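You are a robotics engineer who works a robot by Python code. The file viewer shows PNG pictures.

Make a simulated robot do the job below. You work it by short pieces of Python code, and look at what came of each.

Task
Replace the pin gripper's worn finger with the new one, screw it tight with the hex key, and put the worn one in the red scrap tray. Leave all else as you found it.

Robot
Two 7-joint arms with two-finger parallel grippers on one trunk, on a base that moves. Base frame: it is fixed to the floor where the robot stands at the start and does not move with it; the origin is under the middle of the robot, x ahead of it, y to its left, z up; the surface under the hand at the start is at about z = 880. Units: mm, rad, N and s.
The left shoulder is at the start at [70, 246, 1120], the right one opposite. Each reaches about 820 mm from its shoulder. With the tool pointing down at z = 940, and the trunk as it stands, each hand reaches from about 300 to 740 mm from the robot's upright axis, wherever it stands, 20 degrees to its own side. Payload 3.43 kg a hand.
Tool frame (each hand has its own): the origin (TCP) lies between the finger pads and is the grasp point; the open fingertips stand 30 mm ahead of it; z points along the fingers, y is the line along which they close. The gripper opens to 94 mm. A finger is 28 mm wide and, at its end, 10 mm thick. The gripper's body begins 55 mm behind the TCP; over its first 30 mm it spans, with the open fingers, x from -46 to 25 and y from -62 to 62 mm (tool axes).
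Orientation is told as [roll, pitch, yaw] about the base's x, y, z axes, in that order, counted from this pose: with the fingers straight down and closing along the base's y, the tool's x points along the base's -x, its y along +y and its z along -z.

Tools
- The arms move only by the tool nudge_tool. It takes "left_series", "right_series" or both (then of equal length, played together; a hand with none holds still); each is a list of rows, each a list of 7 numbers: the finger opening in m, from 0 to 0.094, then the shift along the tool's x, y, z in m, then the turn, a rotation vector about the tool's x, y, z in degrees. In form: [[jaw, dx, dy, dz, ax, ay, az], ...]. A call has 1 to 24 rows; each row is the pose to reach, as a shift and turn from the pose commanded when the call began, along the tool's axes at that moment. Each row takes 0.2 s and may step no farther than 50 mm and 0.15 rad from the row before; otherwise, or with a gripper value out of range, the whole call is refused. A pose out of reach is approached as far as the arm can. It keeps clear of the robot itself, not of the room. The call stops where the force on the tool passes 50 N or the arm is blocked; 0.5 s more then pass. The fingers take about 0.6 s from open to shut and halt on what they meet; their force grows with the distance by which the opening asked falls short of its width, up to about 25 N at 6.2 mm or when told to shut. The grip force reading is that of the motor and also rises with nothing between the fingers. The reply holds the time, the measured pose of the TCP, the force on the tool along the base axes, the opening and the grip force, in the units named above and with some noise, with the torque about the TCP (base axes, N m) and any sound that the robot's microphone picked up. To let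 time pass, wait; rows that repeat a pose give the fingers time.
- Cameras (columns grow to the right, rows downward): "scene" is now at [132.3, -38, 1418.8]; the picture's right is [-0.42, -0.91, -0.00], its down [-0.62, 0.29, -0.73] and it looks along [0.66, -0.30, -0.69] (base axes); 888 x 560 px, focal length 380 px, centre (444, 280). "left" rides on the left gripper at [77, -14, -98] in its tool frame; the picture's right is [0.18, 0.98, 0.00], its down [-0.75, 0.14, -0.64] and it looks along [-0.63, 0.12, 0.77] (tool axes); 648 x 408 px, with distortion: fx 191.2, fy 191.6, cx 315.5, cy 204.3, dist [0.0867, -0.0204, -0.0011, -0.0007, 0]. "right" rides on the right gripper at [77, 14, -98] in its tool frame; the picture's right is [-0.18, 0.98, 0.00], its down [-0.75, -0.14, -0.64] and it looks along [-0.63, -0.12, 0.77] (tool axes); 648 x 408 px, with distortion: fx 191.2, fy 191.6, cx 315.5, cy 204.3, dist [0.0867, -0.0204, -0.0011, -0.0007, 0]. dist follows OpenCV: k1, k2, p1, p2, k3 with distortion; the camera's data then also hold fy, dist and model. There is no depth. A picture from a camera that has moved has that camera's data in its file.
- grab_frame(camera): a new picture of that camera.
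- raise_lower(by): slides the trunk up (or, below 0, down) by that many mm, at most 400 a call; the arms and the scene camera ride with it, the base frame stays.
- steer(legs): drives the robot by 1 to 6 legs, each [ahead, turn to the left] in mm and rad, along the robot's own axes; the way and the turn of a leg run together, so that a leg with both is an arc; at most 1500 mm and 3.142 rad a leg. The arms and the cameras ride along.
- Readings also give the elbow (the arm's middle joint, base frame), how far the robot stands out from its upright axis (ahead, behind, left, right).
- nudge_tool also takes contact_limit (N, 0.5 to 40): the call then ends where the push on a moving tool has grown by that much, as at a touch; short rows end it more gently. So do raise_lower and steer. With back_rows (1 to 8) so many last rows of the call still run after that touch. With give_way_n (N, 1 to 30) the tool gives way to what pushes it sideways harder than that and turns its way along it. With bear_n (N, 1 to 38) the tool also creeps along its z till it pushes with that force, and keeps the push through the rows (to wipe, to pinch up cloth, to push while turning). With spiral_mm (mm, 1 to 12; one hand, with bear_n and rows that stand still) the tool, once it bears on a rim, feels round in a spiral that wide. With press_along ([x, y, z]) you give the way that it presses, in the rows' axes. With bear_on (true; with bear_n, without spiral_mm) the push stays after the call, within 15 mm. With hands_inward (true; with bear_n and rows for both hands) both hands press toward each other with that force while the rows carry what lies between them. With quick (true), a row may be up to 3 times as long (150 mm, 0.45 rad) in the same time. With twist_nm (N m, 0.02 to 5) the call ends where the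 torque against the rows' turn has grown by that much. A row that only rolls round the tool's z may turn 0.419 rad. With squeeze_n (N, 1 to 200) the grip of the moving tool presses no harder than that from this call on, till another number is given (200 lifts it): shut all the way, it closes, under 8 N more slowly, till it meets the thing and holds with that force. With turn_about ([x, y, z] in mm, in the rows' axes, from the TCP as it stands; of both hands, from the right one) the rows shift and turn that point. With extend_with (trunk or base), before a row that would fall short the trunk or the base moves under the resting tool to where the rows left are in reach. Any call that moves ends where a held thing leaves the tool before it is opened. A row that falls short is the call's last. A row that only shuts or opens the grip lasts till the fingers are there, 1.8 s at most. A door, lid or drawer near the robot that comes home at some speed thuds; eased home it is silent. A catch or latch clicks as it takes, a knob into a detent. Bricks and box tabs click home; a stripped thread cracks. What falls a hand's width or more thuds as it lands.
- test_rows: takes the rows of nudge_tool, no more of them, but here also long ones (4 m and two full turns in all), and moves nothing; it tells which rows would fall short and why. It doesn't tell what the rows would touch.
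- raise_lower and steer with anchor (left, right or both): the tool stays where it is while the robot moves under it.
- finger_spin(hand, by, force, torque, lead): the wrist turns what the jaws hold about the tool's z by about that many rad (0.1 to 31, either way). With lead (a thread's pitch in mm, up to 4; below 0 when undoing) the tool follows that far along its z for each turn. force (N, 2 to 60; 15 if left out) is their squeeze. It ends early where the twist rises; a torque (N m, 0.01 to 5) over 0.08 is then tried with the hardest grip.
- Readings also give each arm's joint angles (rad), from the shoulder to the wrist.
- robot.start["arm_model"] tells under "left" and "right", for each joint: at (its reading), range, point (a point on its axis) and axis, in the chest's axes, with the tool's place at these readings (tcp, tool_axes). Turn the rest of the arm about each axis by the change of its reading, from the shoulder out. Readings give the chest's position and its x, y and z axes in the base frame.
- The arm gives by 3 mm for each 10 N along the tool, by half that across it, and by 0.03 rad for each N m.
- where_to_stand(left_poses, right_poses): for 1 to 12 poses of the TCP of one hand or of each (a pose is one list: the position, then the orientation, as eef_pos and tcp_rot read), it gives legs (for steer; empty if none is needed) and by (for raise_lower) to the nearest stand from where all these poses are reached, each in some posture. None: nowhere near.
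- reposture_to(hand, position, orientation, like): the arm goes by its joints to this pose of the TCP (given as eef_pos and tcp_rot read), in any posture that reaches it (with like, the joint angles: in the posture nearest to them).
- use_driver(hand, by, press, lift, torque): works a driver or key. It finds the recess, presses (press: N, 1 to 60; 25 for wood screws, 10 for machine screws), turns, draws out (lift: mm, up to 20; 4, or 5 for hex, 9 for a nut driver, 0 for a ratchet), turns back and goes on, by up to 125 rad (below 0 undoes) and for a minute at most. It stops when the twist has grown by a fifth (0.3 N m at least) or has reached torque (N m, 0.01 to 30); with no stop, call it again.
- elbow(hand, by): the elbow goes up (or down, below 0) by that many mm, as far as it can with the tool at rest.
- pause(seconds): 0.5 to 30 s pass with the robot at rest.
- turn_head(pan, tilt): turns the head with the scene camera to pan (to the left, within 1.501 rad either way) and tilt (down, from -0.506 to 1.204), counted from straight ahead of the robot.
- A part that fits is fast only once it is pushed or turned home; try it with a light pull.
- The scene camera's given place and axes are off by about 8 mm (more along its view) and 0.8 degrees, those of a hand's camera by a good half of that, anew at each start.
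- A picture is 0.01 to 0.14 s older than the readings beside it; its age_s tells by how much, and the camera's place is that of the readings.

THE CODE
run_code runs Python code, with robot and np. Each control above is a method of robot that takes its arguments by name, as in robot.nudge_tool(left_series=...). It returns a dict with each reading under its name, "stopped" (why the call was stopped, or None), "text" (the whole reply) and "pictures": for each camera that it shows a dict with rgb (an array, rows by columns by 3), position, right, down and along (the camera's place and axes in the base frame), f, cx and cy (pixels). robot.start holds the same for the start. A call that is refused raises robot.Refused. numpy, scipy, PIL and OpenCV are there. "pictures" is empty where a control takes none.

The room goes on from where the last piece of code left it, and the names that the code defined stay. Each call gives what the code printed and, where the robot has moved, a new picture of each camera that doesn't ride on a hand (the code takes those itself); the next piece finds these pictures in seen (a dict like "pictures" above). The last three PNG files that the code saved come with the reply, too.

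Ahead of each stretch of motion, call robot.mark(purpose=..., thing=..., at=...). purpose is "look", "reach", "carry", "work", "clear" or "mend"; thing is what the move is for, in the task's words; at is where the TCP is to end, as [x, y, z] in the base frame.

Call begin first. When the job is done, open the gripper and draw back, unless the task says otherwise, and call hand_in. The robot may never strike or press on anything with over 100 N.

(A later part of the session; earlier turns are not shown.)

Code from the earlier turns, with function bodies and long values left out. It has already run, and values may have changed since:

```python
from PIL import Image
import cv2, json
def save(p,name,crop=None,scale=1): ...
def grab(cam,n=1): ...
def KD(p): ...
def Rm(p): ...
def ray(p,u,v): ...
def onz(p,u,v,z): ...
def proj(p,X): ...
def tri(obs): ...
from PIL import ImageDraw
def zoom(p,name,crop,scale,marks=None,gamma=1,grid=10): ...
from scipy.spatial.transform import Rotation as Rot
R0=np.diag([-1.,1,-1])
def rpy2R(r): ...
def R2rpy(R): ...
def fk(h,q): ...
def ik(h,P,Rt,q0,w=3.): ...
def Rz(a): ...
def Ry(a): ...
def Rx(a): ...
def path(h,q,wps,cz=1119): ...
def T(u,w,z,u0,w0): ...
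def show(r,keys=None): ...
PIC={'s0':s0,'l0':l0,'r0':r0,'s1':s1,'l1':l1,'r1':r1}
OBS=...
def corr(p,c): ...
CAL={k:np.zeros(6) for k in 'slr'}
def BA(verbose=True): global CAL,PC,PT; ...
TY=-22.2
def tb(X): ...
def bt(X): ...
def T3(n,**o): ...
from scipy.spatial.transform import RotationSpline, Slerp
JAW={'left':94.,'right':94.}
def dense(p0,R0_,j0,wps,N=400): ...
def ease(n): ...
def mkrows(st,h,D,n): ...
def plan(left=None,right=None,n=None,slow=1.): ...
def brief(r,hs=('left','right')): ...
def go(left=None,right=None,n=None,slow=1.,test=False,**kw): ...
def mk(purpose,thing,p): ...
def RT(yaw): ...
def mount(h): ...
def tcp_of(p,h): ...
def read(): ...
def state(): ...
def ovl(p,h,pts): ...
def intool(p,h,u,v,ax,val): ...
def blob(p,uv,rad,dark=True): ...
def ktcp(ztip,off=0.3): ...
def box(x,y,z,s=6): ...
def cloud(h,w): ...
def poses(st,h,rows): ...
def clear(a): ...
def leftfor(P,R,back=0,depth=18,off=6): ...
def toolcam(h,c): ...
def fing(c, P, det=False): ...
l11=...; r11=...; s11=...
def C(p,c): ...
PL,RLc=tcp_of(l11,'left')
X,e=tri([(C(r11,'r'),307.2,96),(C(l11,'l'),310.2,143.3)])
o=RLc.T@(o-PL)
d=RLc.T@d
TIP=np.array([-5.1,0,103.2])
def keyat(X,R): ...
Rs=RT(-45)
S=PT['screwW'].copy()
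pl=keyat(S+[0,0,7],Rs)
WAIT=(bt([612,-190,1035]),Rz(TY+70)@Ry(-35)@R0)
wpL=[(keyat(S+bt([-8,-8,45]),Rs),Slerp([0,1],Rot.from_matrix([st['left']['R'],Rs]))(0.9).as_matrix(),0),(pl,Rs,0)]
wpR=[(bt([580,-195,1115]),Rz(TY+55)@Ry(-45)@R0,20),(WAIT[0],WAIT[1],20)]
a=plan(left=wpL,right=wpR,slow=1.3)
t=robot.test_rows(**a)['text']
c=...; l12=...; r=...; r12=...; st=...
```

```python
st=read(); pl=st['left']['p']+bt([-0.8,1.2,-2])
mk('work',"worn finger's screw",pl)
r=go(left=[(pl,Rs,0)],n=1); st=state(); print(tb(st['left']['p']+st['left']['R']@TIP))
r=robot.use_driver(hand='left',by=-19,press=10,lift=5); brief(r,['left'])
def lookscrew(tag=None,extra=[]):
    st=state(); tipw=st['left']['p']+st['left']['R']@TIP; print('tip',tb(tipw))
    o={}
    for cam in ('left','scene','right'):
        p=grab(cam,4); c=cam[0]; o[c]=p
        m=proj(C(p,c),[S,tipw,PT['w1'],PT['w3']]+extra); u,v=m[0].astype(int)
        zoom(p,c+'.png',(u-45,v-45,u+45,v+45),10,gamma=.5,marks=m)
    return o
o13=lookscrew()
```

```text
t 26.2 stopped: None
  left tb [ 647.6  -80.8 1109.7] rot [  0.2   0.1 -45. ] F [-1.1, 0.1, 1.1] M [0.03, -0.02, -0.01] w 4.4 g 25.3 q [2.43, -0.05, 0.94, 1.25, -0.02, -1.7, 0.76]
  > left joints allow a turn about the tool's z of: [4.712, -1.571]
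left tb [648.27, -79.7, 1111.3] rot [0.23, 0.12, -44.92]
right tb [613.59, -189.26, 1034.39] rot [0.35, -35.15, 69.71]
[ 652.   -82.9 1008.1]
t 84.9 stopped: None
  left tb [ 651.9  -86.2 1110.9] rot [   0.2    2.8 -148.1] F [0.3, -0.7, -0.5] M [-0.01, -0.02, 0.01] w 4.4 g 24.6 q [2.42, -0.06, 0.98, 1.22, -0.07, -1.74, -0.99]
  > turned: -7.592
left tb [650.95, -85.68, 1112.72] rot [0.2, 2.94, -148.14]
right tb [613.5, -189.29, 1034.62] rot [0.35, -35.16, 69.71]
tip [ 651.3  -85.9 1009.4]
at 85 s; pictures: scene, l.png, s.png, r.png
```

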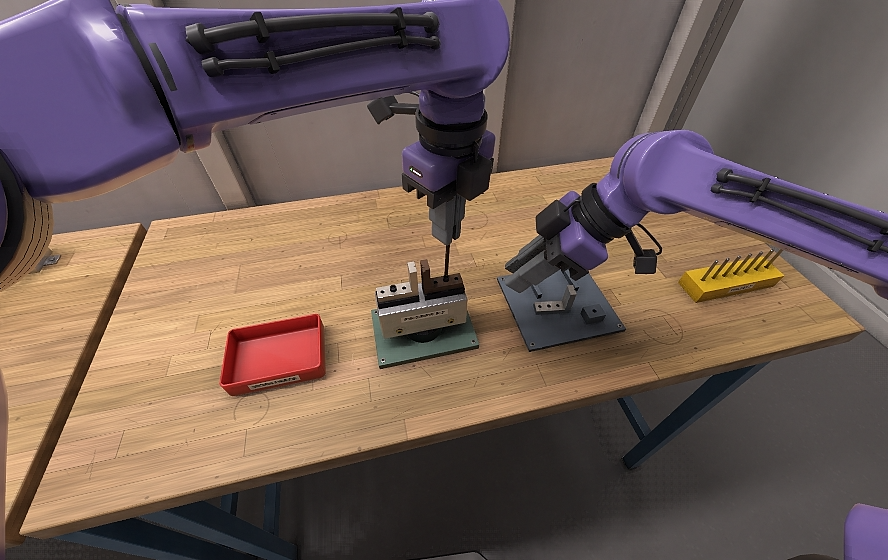

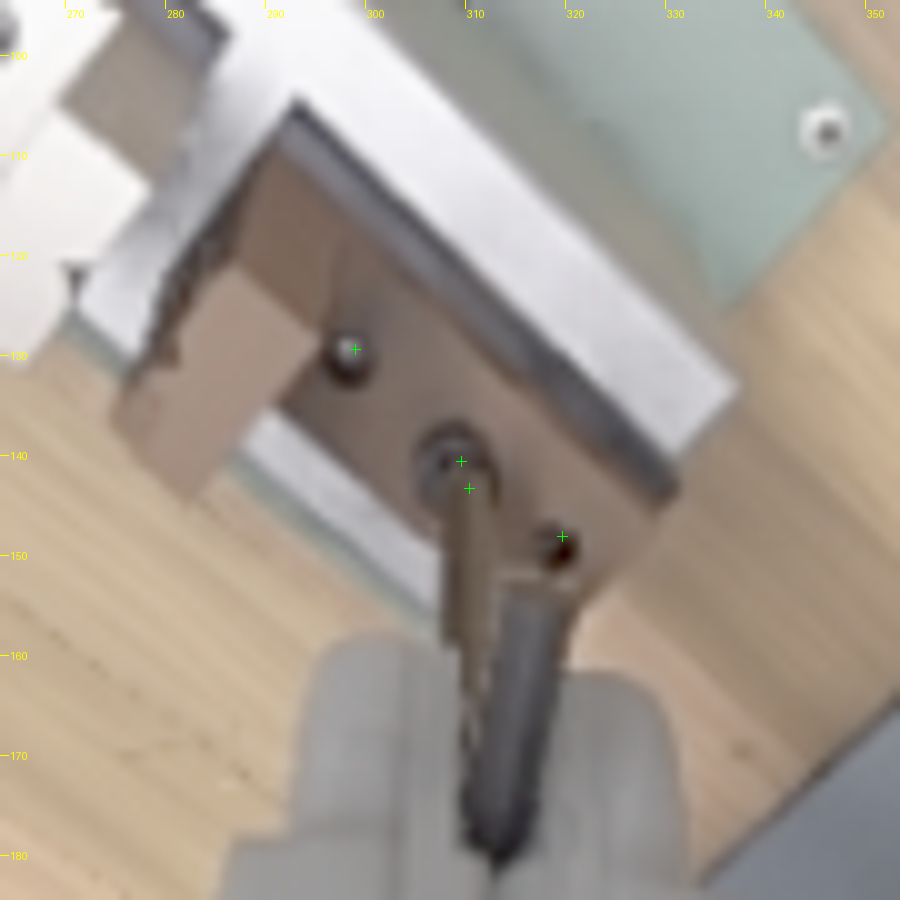

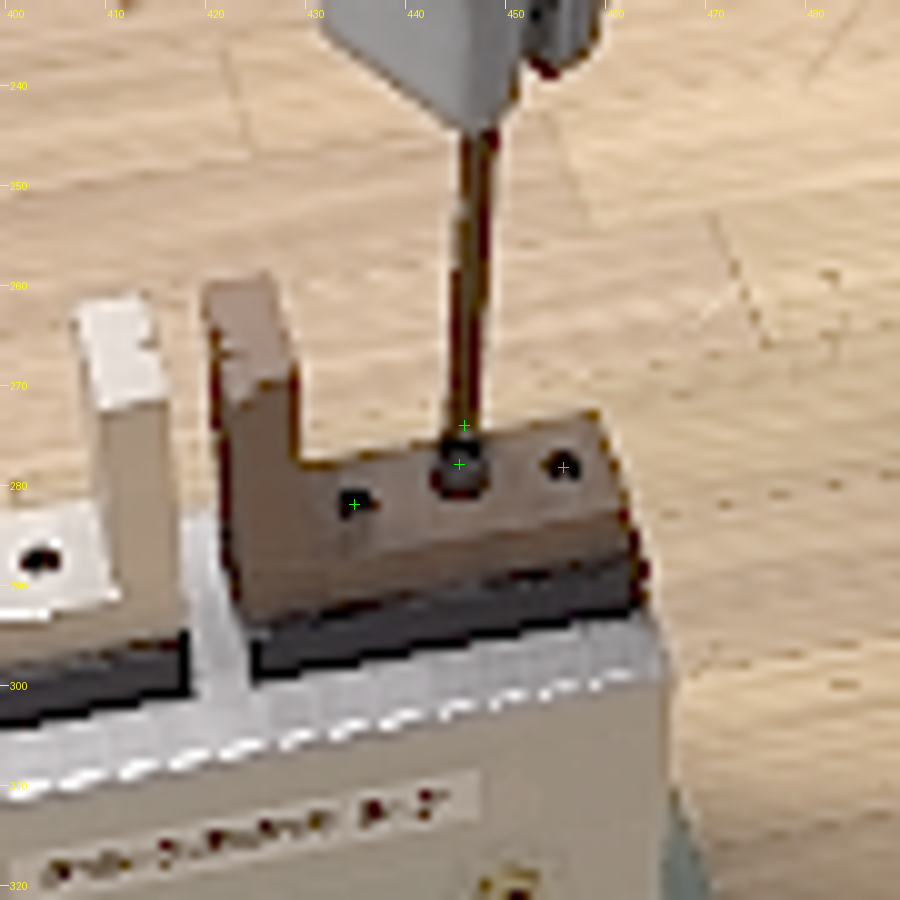

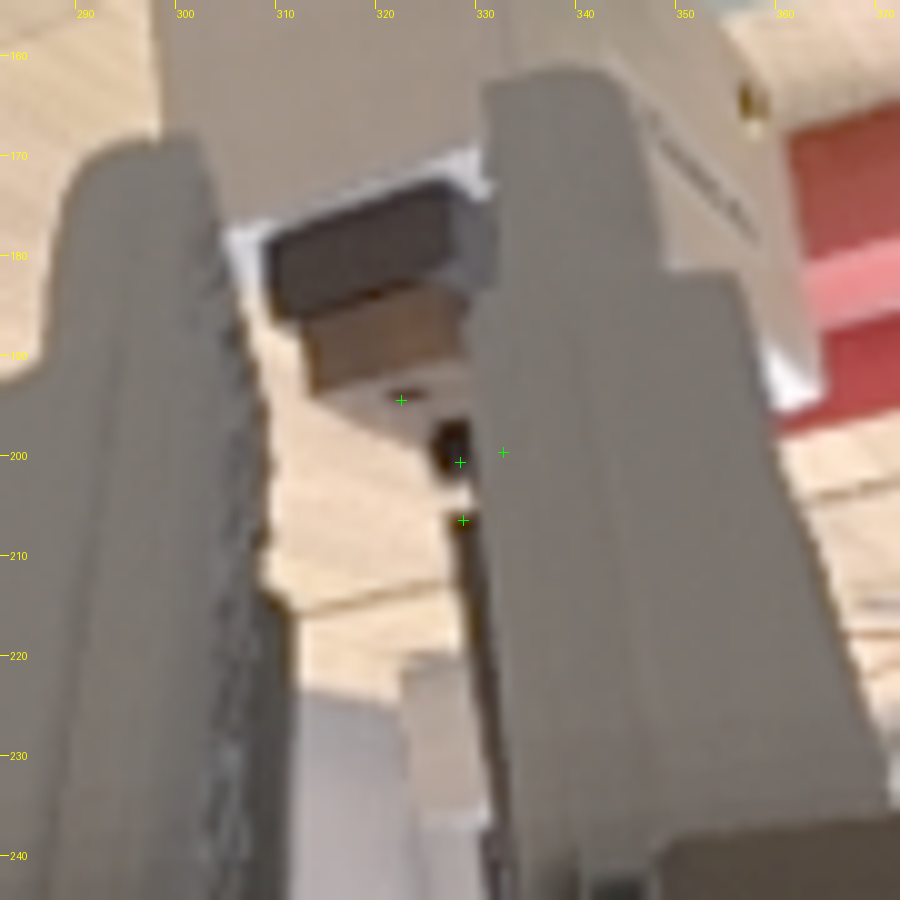

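```python
PIC.update(l12=l12,l13=o13['l'])
OBS['w1'].update(l12=(300,144.2),l13=(319,149.2)); OBS['w3'].update(l12=(322.2,128.6),l13=(298.4,130.6)); OBS['greenFR']['l13']=(346.3,107.8)
BA(False); print(CAL); print([tb(PT[n]) for n in ('screwW','w1','w3')])
S=(PT['w1']+PT['w3'])/2+[0,0,6]; print(tb(S))
def yawof(R): return np.degrees(R2rpy(Rz(-TY)@R))[2]
def reset_key(h,right=None):
    st=read(); R=RT(yawof(st['left']['R'])); pl=keyat(S+[0,0,h],R)
    mk('work',"finger's screw",pl)
    r=go(left=[(pl,R,0)],right=right,n=2); st=read(); print('tip',tb(st['left']['p']+st['left']['R']@TIP))
st=read()
reset_key(6.5,right=[(st['right']['p'],st['right']['R'],40)])
o14=lookscrew()
r=robot.use_driver(hand='left',by=-25,press=10,lift=5); brief(r,['left'])
o15=lookscrew()
```

```text
{'s': array([ -3.6,   3.1, -10.3,   8.5,  -1.4,   2.7]), 'l': array([ 3.2,  0.3, -2.7, -0.5,  3.1, 11.9]), 'r': array([-3.1, -3.4, -3. ,  0.9,  0.5,  0.8])}
[array([ 650.4,  -84.8, 1001.5]), array([ 650.3, -100.4,  996.8]), array([650.5, -69.3, 996.9])]
[ 650.4  -84.9 1002.9]
t 86.0 stopped: None
  left tb [ 655.3  -81.  1111.3] rot [  -0.2   -0.1 -148.1] F [-0.3, 0.1, 0.3] M [-0.01, -0.01, 0.02] w 4.4 g 25.5 q [2.39, -0.05, 0.98, 1.19, -0.03, -1.77, -1.01]
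  right tb [ 614.1 -187.7 1033.9] rot [  0.2 -35.3  69.8] F [0.2, 0.1, -0.2] M [0.0, -0.02, 0.0] w 39.8 g 0.0 q [1.98, 1.16, 1.35, 2.04, -0.7, -1.28, -0.18]
  > left joints allow a turn about the tool's z of: [2.967, -1.745]
  > right joints allow a turn about the tool's z of: [4.538, -2.967]
tip [ 651.3  -83.5 1008. ]
left tb [656.05, -81.19, 1111.16] rot [-0.3, -0.1, -148.12]
right tb [613.37, -189.46, 1034.64] rot [0.34, -35.18, 69.71]
tip [ 651.3  -83.5 1008. ]
t 135.5 stopped: None
  left tb [ 651.   -85.1 1109.1] rot [  0.2   2.6 -75.8] F [0.3, -0.1, -0.3] M [-0.02, 0.01, -0.02] w 4.4 g 25.6 q [2.58, -0.25, 0.66, 1.17, 0.33, -1.71, 0.03]
  > turned: -7.173
left tb [649.91, -84.29, 1109.16] rot [0.15, 2.59, -75.75]
right tb [613.54, -189.37, 1034.74] rot [0.35, -35.17, 69.71]
tip [ 650.3  -84.7 1005.8]
at 135 s; pictures: scene, l.png, s.png, r.png
```

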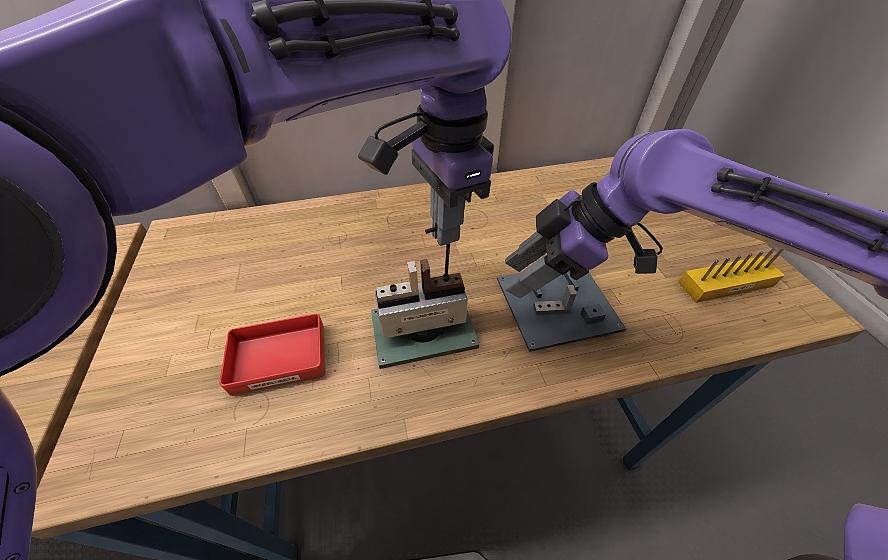

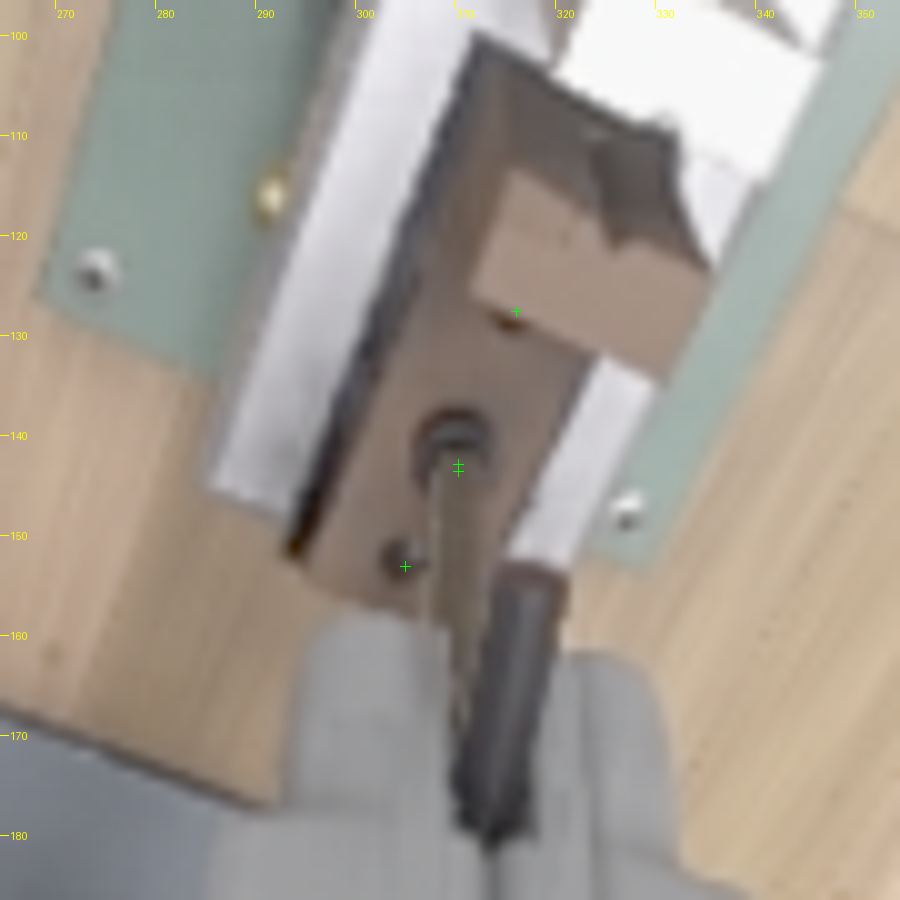

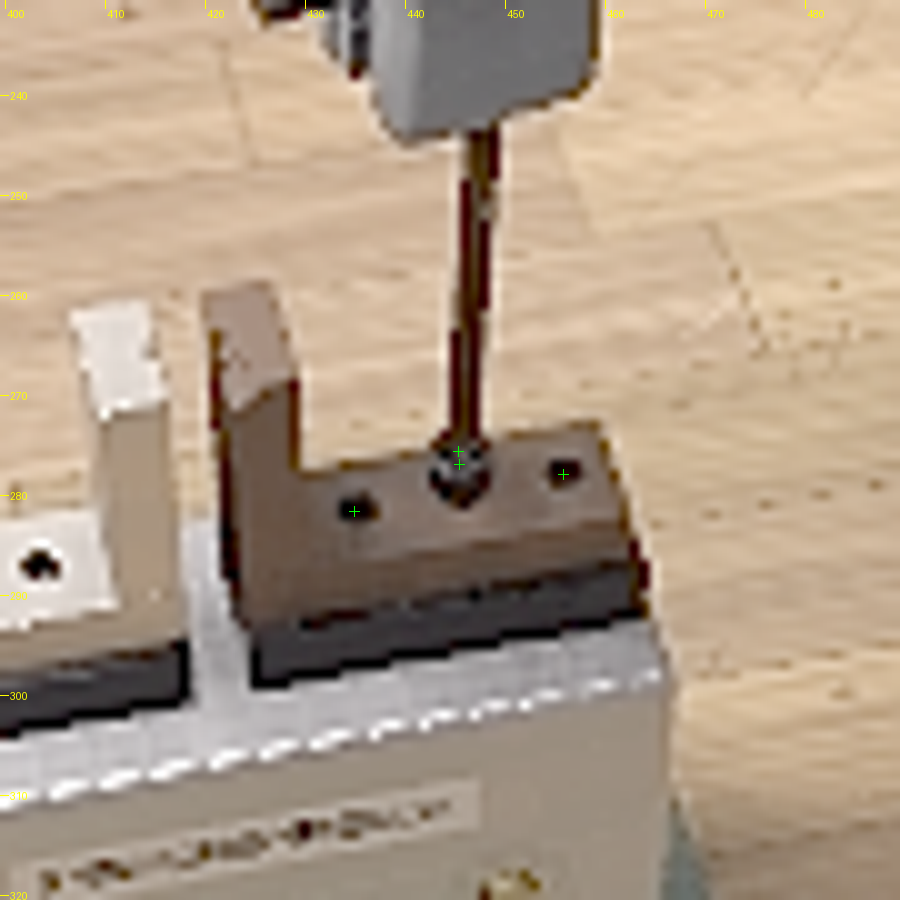

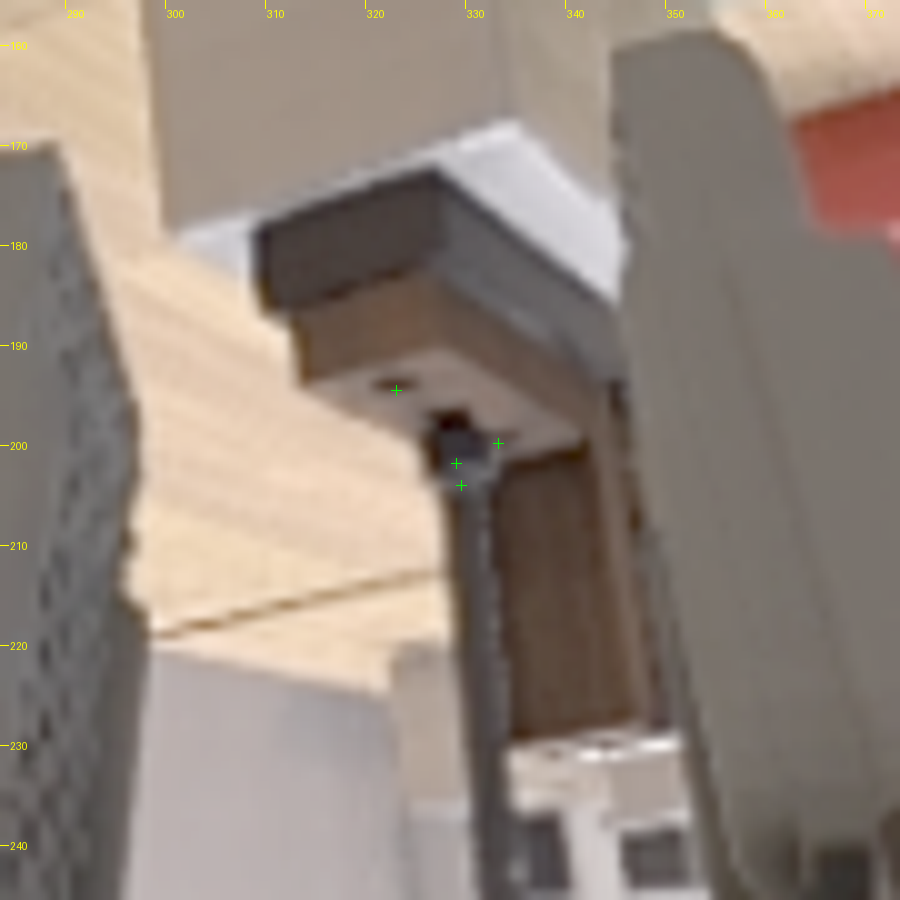

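```python
def side(p,c='r',scale=10):
    # picture resampled on the vertical plane through the screw axis
    q=C(p,c); d=S-q['position']; d[2]=0; d/=np.linalg.norm(d); lat=np.array([d[1],-d[0],0])
    zs=np.arange(1022,990,-1/scale); xs=np.arange(-12,12,1/scale)
    X=np.array([S[0],S[1],0])+xs[None,:,None]*lat+zs[:,None,None]*np.array([0,0,1.])
    uv=proj(q,X.reshape(-1,3)).reshape(len(zs),len(xs),2).astype(np.float32)
    im=cv2.remap((255*(p['rgb']/255.)**.5).astype(np.uint8),uv[...,0],uv[...,1],cv2.INTER_CUBIC)
    im=Image.fromarray(im); dr=ImageDraw.Draw(im)
    for z in range(992,1022,2):
        y=(1022-z)*scale; dr.line([0,y,12,y],fill=(255,0,0)); dr.text((14,y-5),str(z),fill=(255,0,0))
    return np.array(im)
SIDES=[r12,o14['r']]
def showsides(name='sides.png'): Image.fromarray(np.hstack([side(p) for p in SIDES[-5:]])).resize((min(len(SIDES),5)*300,400)).save(name)
reset_key(8); SIDES.append(grab('right',6))
r=robot.use_driver(hand='left',by=-25,press=10,lift=5); brief(r,['left'])
SIDES.append(grab('right',6)); showsides()
st=state(); print('tip',tb(st['left']['p']+st['left']['R']@TIP))
```

```text
t 136.4 stopped: None
  left tb [ 648.9  -80.5 1114. ] rot [  0.2   0.  -76.3] F [0.1, 0.4, -0.3] M [-0.02, 0.02, 0.01] w 4.4 g 25.2 q [2.6, -0.19, 0.69, 1.22, 0.28, -1.65, 0.01]
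  > left joints allow a turn about the tool's z of: [4.189, -0.698]
tip [ 650.3  -84.3 1010.5]
t 185.0 stopped: None
  left tb [ 651.3  -85.3 1111.3] rot [   0.     2.5 -149.7] F [0.0, 0.3, 0.2] M [0.0, -0.02, -0.03] w 4.4 g 24.7 q [2.43, -0.06, 0.97, 1.21, -0.04, -1.76, -1.02]
  > turned: -0.716
left tb [650.92, -83.69, 1110.9] rot [-0.07, 2.67, -149.79]
right tb [613.16, -189.39, 1034.88] rot [0.19, -35.13, 69.79]
tip [ 650.6  -83.7 1007.6]
at 185 s; pictures: scene, sides.png
```

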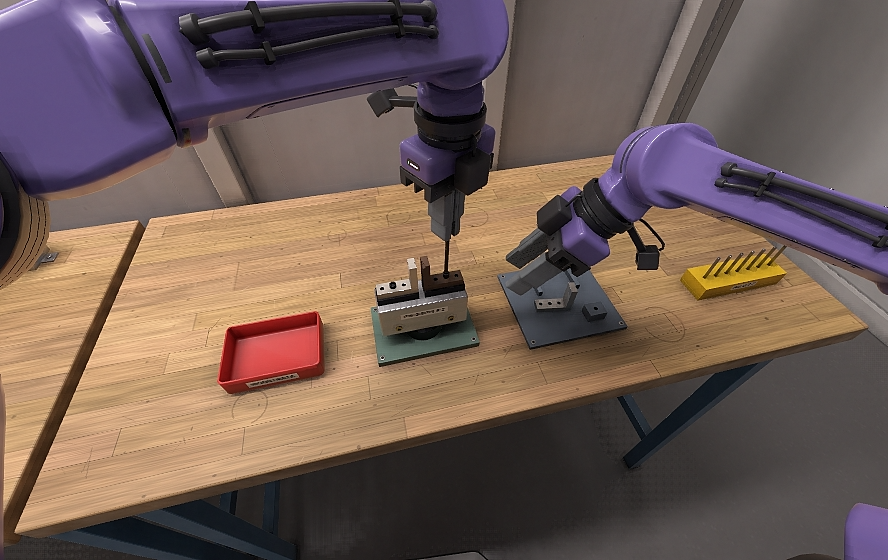

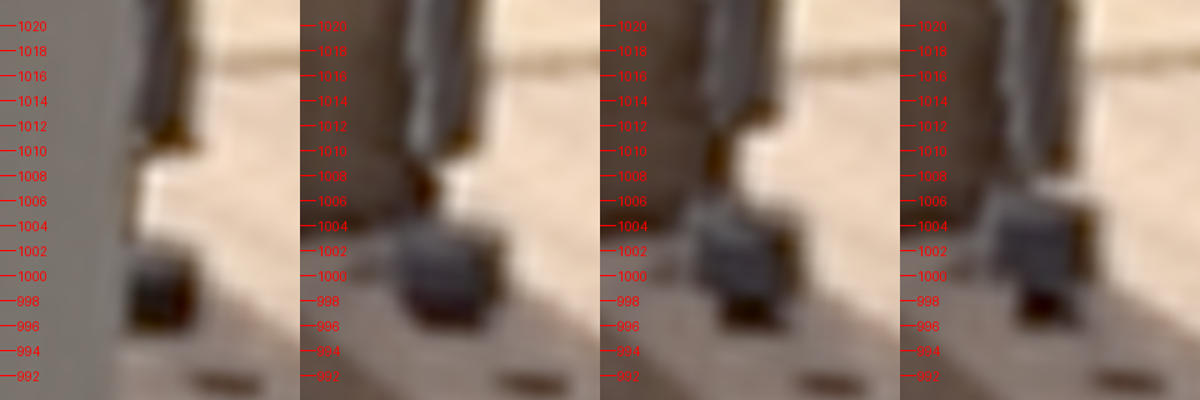

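```python
print(r['text'])
st=read()
for d in (130,110,60,-100,-130,-160,-190):
    n=int(abs(d)/20)+1
    rows=[[0,0,0,0,0,0,d*(i+1)/n] for i in range(n)]
    print(d,robot.test_rows(left_series=rows)['text'])
```

```text
time_s: 185.0
left_eef_pos: [570.8, -325.1, 1111.3]
left_tcp_rot: [0.0, 0.043, -3.001]
left_force: [0.0, 0.3, 0.2]
left_torque: [0.0, -0.02, -0.03]
left_grip_width: 4.4
left_grip_force: 24.7
left_joint angles: [2.429, -0.063, 0.974, 1.208, -0.045, -1.758, -1.025]
left_elbow: [498.0, 7.0, 1310.2]
right_eef_pos: [496.5, -406.3, 1035.3]
right_tcp_rot: [0.003, -0.616, 0.831]
right_force: [-0.1, -0.2, -0.4]
right_torque: [0.0, 0.05, -0.01]
right_grip_width: 39.8
right_grip_force: 0.1
right_joint angles: [1.99, 1.155, 1.353, 2.03, -0.682, -1.302, -0.171]
right_elbow: [104.5, -577.7, 1156.5]
trunk travel left (down, up): [-687.0, 153.0]
robot x, y, heading: [167.2, -44.3, -0.501]
stands out: [565.0, 272.0, 309.0, 570.0]
chest position: [164.7, -42.7, 1104.9]
chest axes: [[0.8748, -0.4845, -0.0001], [0.4845, 0.8748, 0.0003], [-0.0001, -0.0003, 1.0]]
head pan, tilt: [-0.119, 0.85]
turned: -0.716
130 every row is in reach
110 every row is in reach
60 every row is in reach
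-100 every row is in reach
-130 every row is in reach
-160 every row is in reach
-190 every row is in reach
at 185 s; pictures: scene
```

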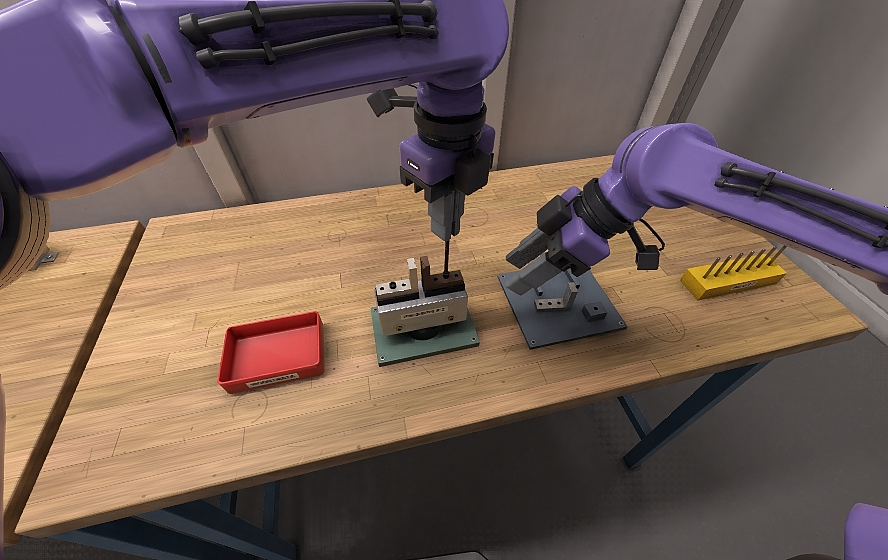

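```python
def tipnow():
    st=read(); return st['left']['p']+st['left']['R']@TIP, st['left']['R']
def keyrows(X,dyaw,step=20,lift=0,n=None,minrows=1):
    """rows (about the tip) that bring the tip to X, upright, turning by dyaw (deg, ccw from above)"""
    t,R=tipnow(); y0=yawof(R); n=n or max(minrows,int(np.ceil(abs(dyaw)/step))); rows=[]
    lean=Rot.from_matrix(RT(y0).T@R).as_rotvec()
    for i in range(1,n+1):
        s=i/n; f=min(1,i/min(n,3))
        Rt=RT(y0+dyaw*s)@Rot.from_rotvec(lean*(1-f)).as_matrix()
        x=t+(np.array(X)-t)*f
        rows.append([0.,*map(float,R.T@(x-t)/1000),*map(float,np.degrees(Rot.from_matrix(R.T@Rt).as_rotvec()))])
    return rows
TA=[float(x) for x in TIP]
def tipinfo(r):
    t,R=tipnow(); print('t',r['time_s'],'stop',r['stopped'],'| tip-S',np.round(tb(t-S),2).tolist(),'z',round(t[2],2),'rot',np.round(np.degrees(R2rpy(Rz(-TY)@R)),1),'F',tb(r['left_force']),'M',r['left_torque'],'w',r['left_grip_width'],'q',np.round(r['left_joint angles'],2).tolist())
    for l in r['text'].split('\n'):
        if not l.startswith(('left_','right_','time_s','trunk travel','robot x','stands out','chest','head pan','left joints')): print('  >',l)
mk('work',"worn finger's screw",keyat(S+[0,0,5],RT(-240)))
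rows=keyrows(np.r_[S[:2],1008.5],-90,step=8.2)
r=robot.nudge_tool(left_series=rows,turn_about=TA); tipinfo(r)
SIDES.append(grab('right',6)); showsides()
```

```text
t 187.6 stop None | tip-S [1.43, 1.19, 4.44] z 1007.31 rot [ -0.1   0.3 120.1] F [-0.9 -0.2 -0.3] M [0.0, 0.0, -0.01] w 4.4 q [2.15, 0.04, 1.35, 1.16, -0.3, -2.02, -2.32]
at 188 s; pictures: scene, sides.png
```

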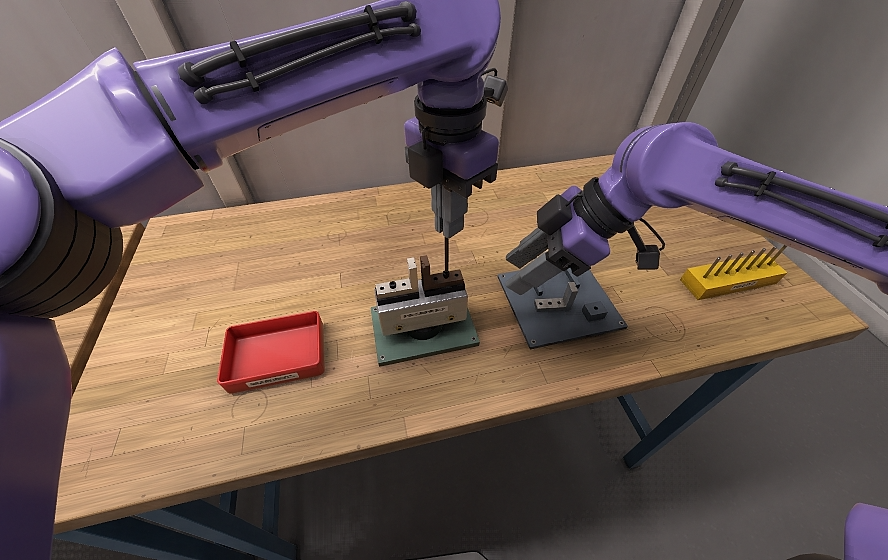

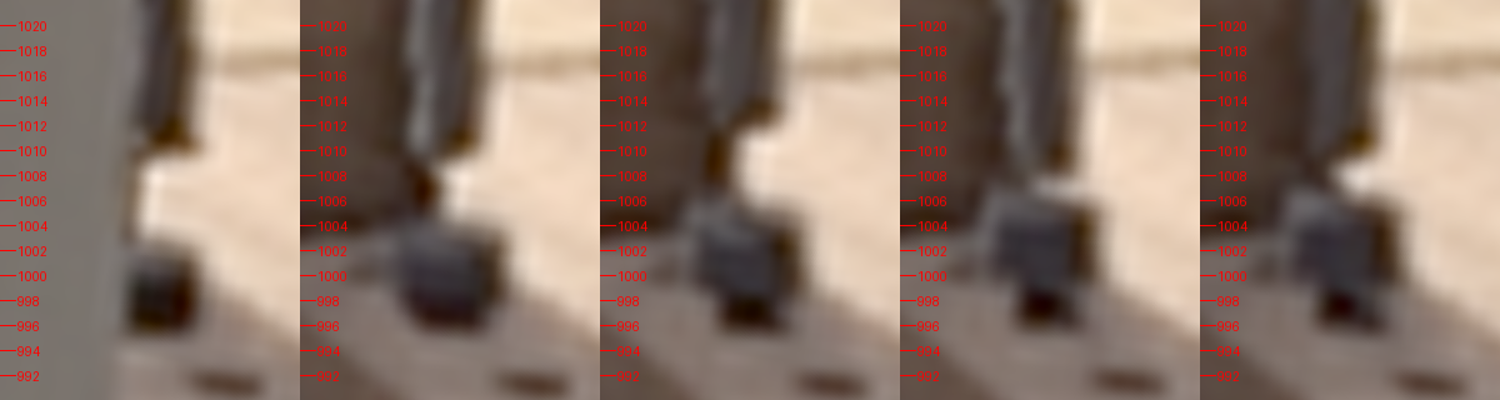

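```python
for i in range(3):
    r=robot.pause(seconds=0.5); tipinfo(r)
SIDES.append(grab('right',6)); showsides()
o16=lookscrew(); showsides()
```

```text
t 188.1 stop None | tip-S [1.4, 1.15, 4.34] z 1007.21 rot [ -0.1   0.3 120.1] F [-0.8  0.1  0.1] M [-0.01, 0.0, 0.02] w 4.4 q [2.15, 0.04, 1.35, 1.16, -0.3, -2.02, -2.32]
t 188.6 stop None | tip-S [1.36, 1.0, 4.43] z 1007.3 rot [ -0.1   0.3 120.2] F [ 0.7 -0.4 -0.7] M [-0.03, -0.02, -0.02] w 4.4 q [2.15, 0.04, 1.35, 1.16, -0.3, -2.02, -2.32]
t 189.1 stop None | tip-S [1.36, 1.01, 4.43] z 1007.3 rot [ -0.1   0.3 120.2] F [ 0.6 -0.6  0.1] M [0.01, 0.03, -0.04] w 4.4 q [2.15, 0.04, 1.35, 1.16, -0.3, -2.02, -2.32]
left tb [653.88, -87.98, 1110.52] rot [-0.14, 0.26, 120.16]
right tb [613.26, -189.36, 1034.67] rot [0.21, -35.13, 69.78]
tip [ 651.8  -83.8 1007.3]
at 189 s; pictures: scene, s.png, r.png, sides.png
```

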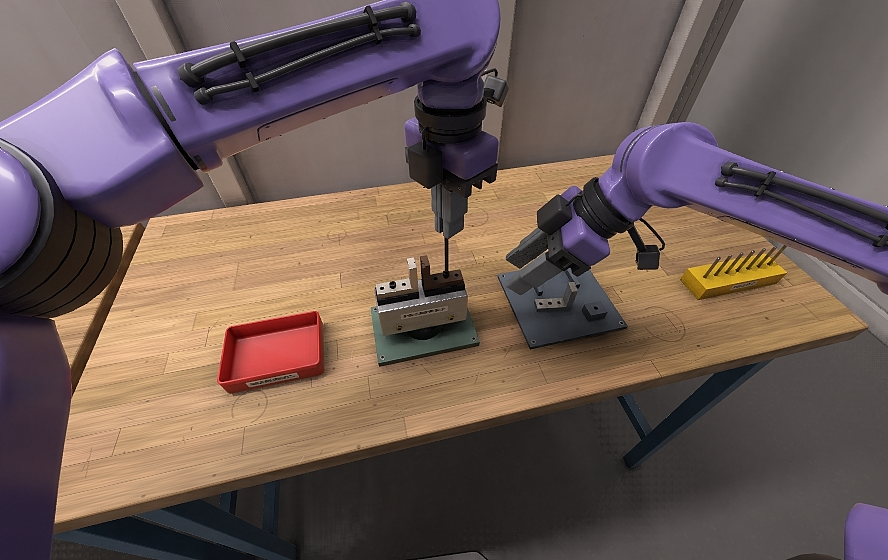

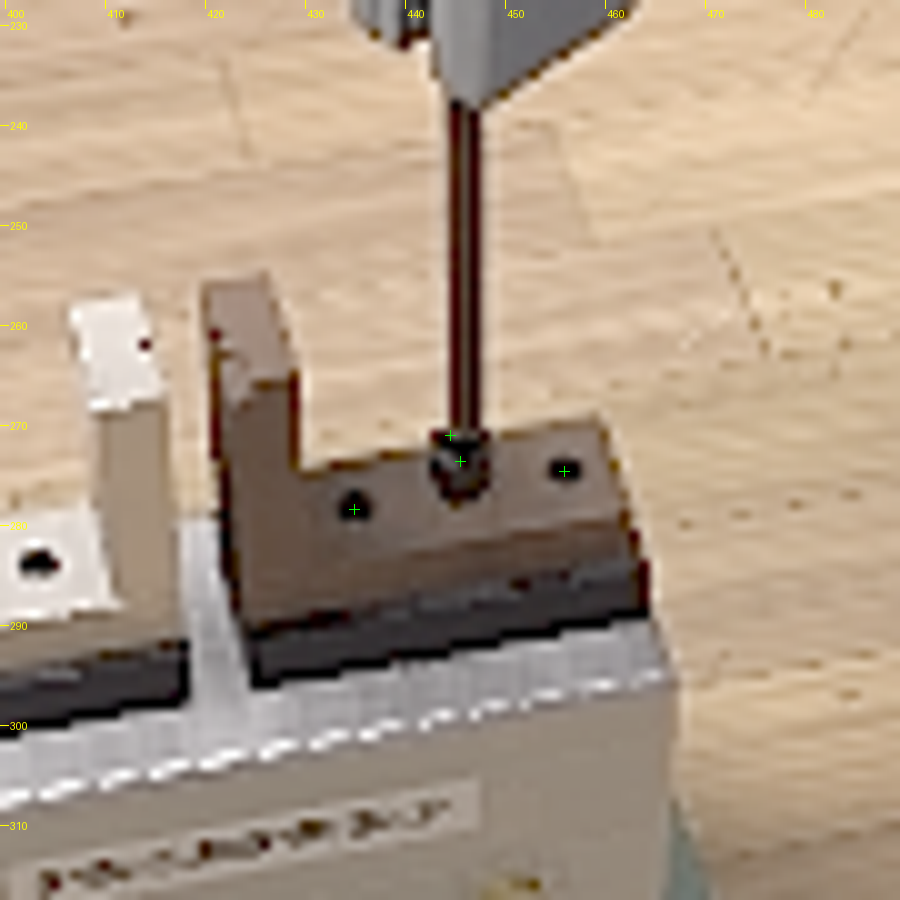

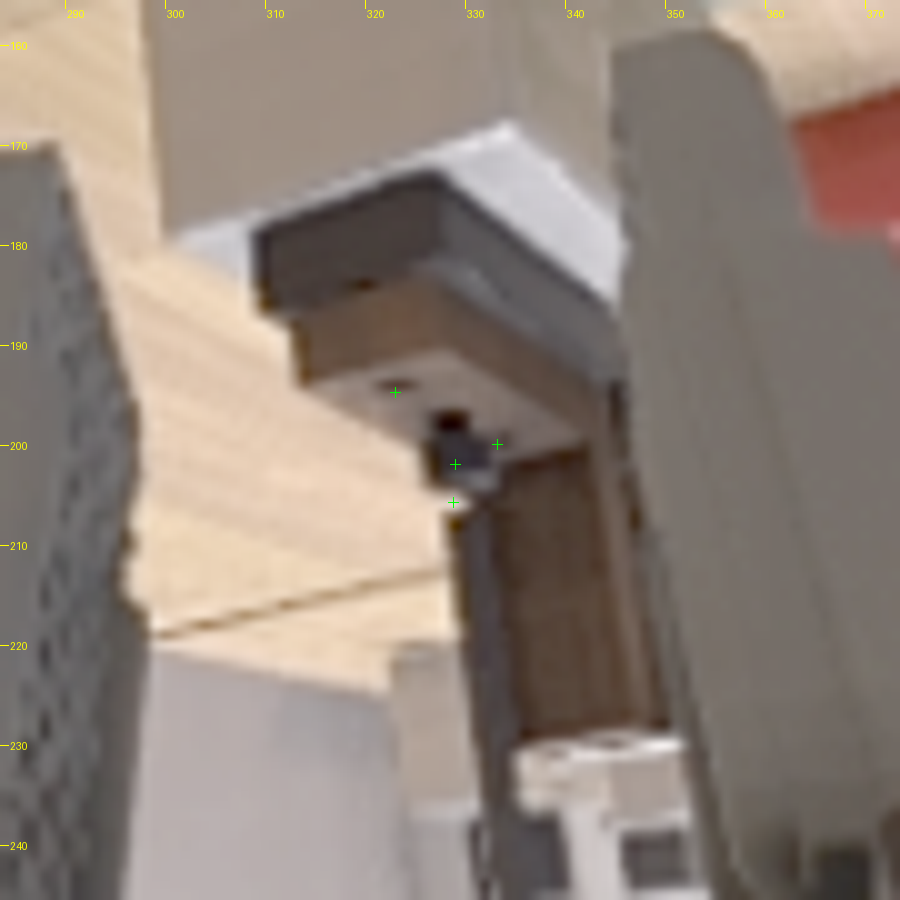

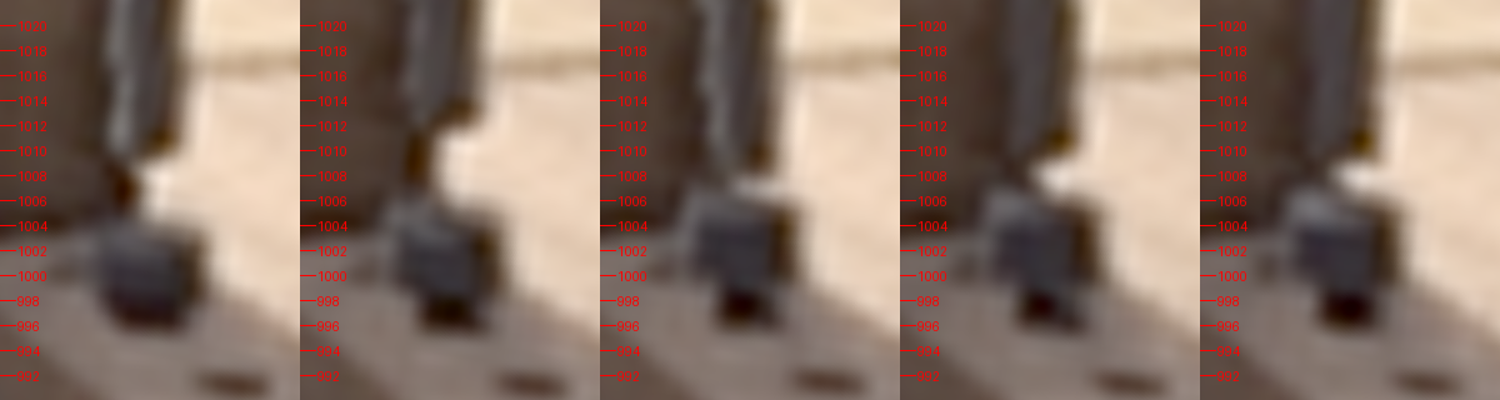

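```python
def relrows(d_tb,dyaw,n,nshift=2):
    t,R=tipnow(); d=R.T@bt(d_tb)/1000
    return [[0.,*map(float,d*min(1,(i+1)/nshift)),0.,0.,float(-dyaw*(i+1)/n)] for i in range(n)]
rows=[x[:6]+[0.] for x in relrows([0.7,0.5,-1.5],0,2)]+relrows([0.7,0.5,-1.5],70,10,1)
r=robot.nudge_tool(left_series=rows,turn_about=TA,bear_n=4); tipinfo(r)
SIDES.append(grab('right',6)); o17=lookscrew(); zoom(o17['l'],'l.png',(270,100,350,180),10,gamma=.5); showsides()
```

```text
t 192.0 stop None | tip-S [-0.51, 1.29, 1.95] z 1004.82 rot [   0.     0.3 -169.9] F [-0.1 -0.9  3.1] M [0.01, 0.09, 0.04] w 4.4 q [2.37, -0.04, 1.02, 1.18, -0.07, -1.79, -1.35]
left tb [654.43, -82.74, 1108.04] rot [0.01, 0.27, -169.89]
right tb [613.0, -189.25, 1034.78] rot [0.19, -35.13, 69.79]
tip [ 649.9  -83.6 1004.8]
at 192 s; pictures: scene, r.png, l.png, sides.png
```

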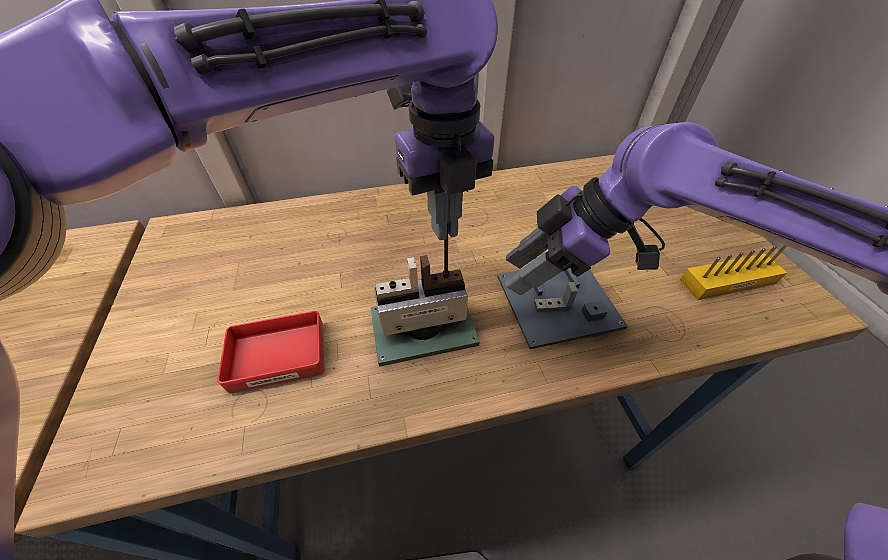

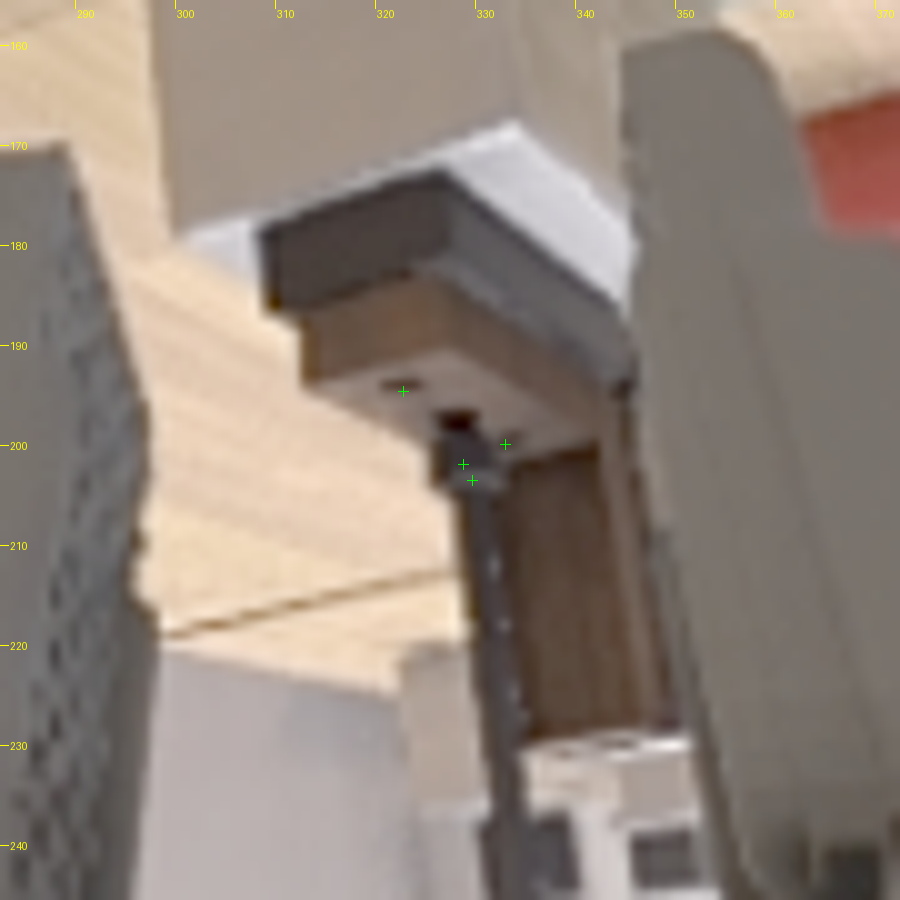

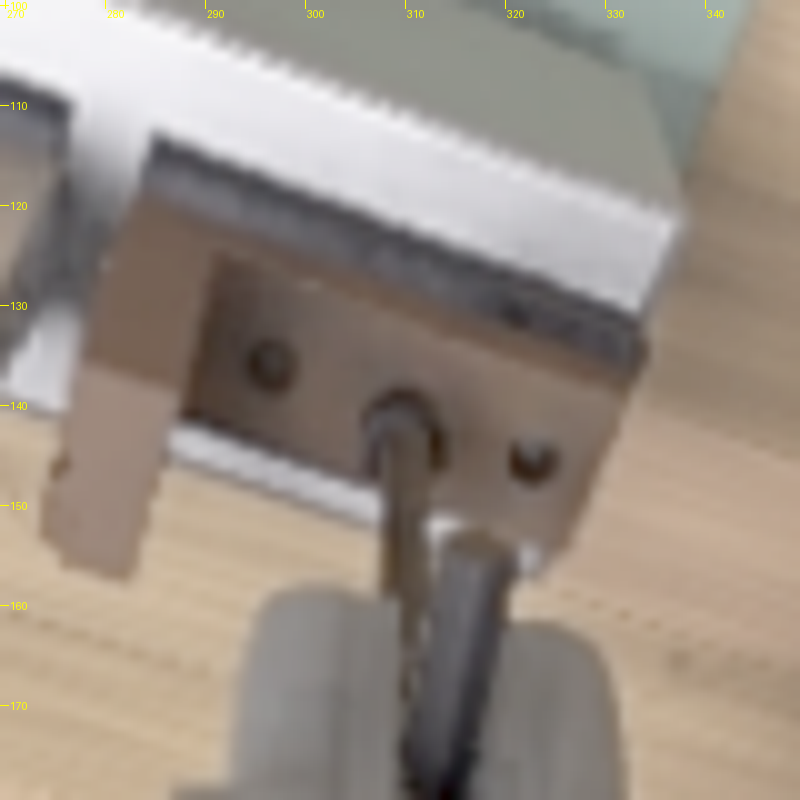

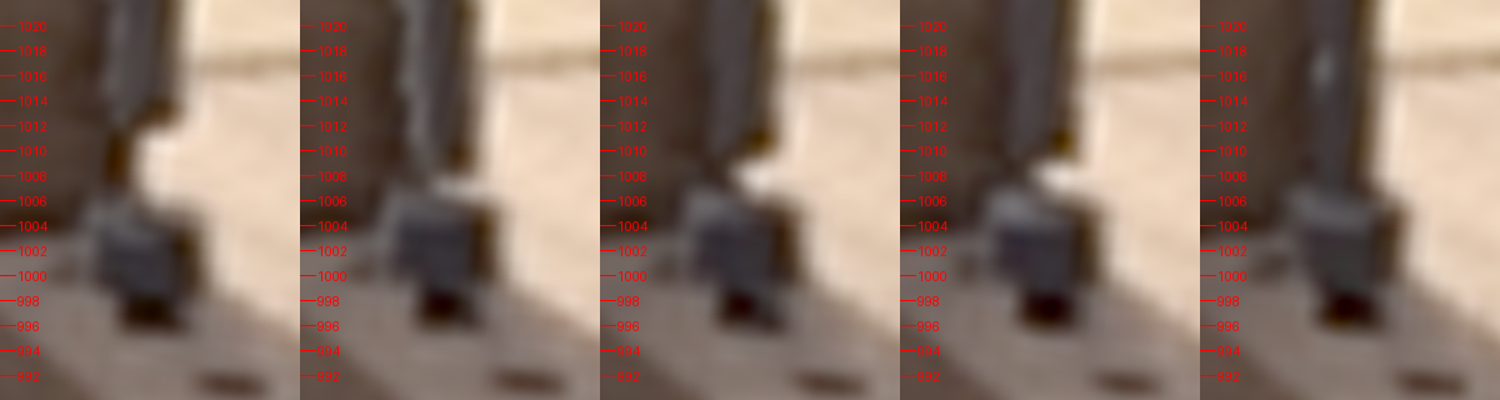

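```python
def headz(p,ref=None):
    ref=ref or SIDES[1]
    g=lambda q:(q['rgb'].astype(np.float32).mean(2))
    a,b=g(ref),g(p); y0,y1,x0,x1=165,195,298,342
    Wm=np.array([[1,0,x0],[0,1,y0]],np.float32)
    cc,Wm=cv2.findTransformECC(a[y0:y1,x0:x1],b,Wm,cv2.MOTION_TRANSLATION,(3,100,1e-6),None,1)
    sh=Wm[:,2]-[x0,y0]
    q=C(ref,'r'); d=S-q['position']; d[2]=0; d/=np.linalg.norm(d); lat=np.array([d[1],-d[0],0])
    zs=np.arange(1000,1016,.1); out=[]
    for x in (3.9,4.4):
        uv=(proj(q,np.r_[S[:2],0]+x*lat+zs[:,None]*np.array([0,0,1.]))+sh).astype(np.float32)
        v=cv2.remap(b,uv[None,:,0],uv[None,:,1],cv2.INTER_LINEAR)[0]
        lo=v[(zs>1001)&(zs<1003.5)].min(); th=lo+0.4*(v.max()-lo); k=np.where(v[20:]>th)[0][0]+20
        out.append(round(zs[k],2))
    return out,np.round(sh,2).tolist()
for p in SIDES[1:]: print(headz(p))
r=robot.nudge_tool(left_series=relrows([0,0,0],190,23),turn_about=TA,bear_n=5); tipinfo(r)
SIDES.append(grab('right',8)); print(headz(SIDES[-1])); zoom(grab('left',4),'l.png',(270,100,350,180),10,gamma=.5); showsides()
```

```text
([np.float64(1003.8), np.float64(1003.9)], [0.0, 0.0])
([np.float64(1005.0), np.float64(1005.0)], [0.17, -0.05])
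([np.float64(1005.6), np.float64(1005.7)], [0.22, -0.05])
([np.float64(1005.6), np.float64(1005.6)], [0.14, 0.08])
([np.float64(1005.6), np.float64(1005.6)], [0.16, 0.13])
([np.float64(1006.2), np.float64(1006.1)], [-0.2, 0.01])
t 196.1 stop stopped in row 19 (right hand): the arm was blocked; the commanded pose is now the measured one | tip-S [1.77, 0.37, 1.82] z 1004.69 rot [ -0.2   0.1 -34.2] F [-1.5  0.3 -0.2] M [0.05, 0.08, 0.0] w 4.4 q [2.68, -0.32, 0.52, 1.22, 0.52, -1.64, 0.61]
  > the left upper arm leant on something, up to 37 N
  > hardest press of base, trunk or arm so far: 36 N
  > stops so far: 1
  > stopped in row 19 (right hand): the arm was blocked; the commanded pose is now the measured one
([np.float64(1006.2), np.float64(1006.2)], [-0.05, 0.16])
at 196 s; hardest press of base, trunk or arm so far: 36 N; pictures: scene, l.png, sides.png
```

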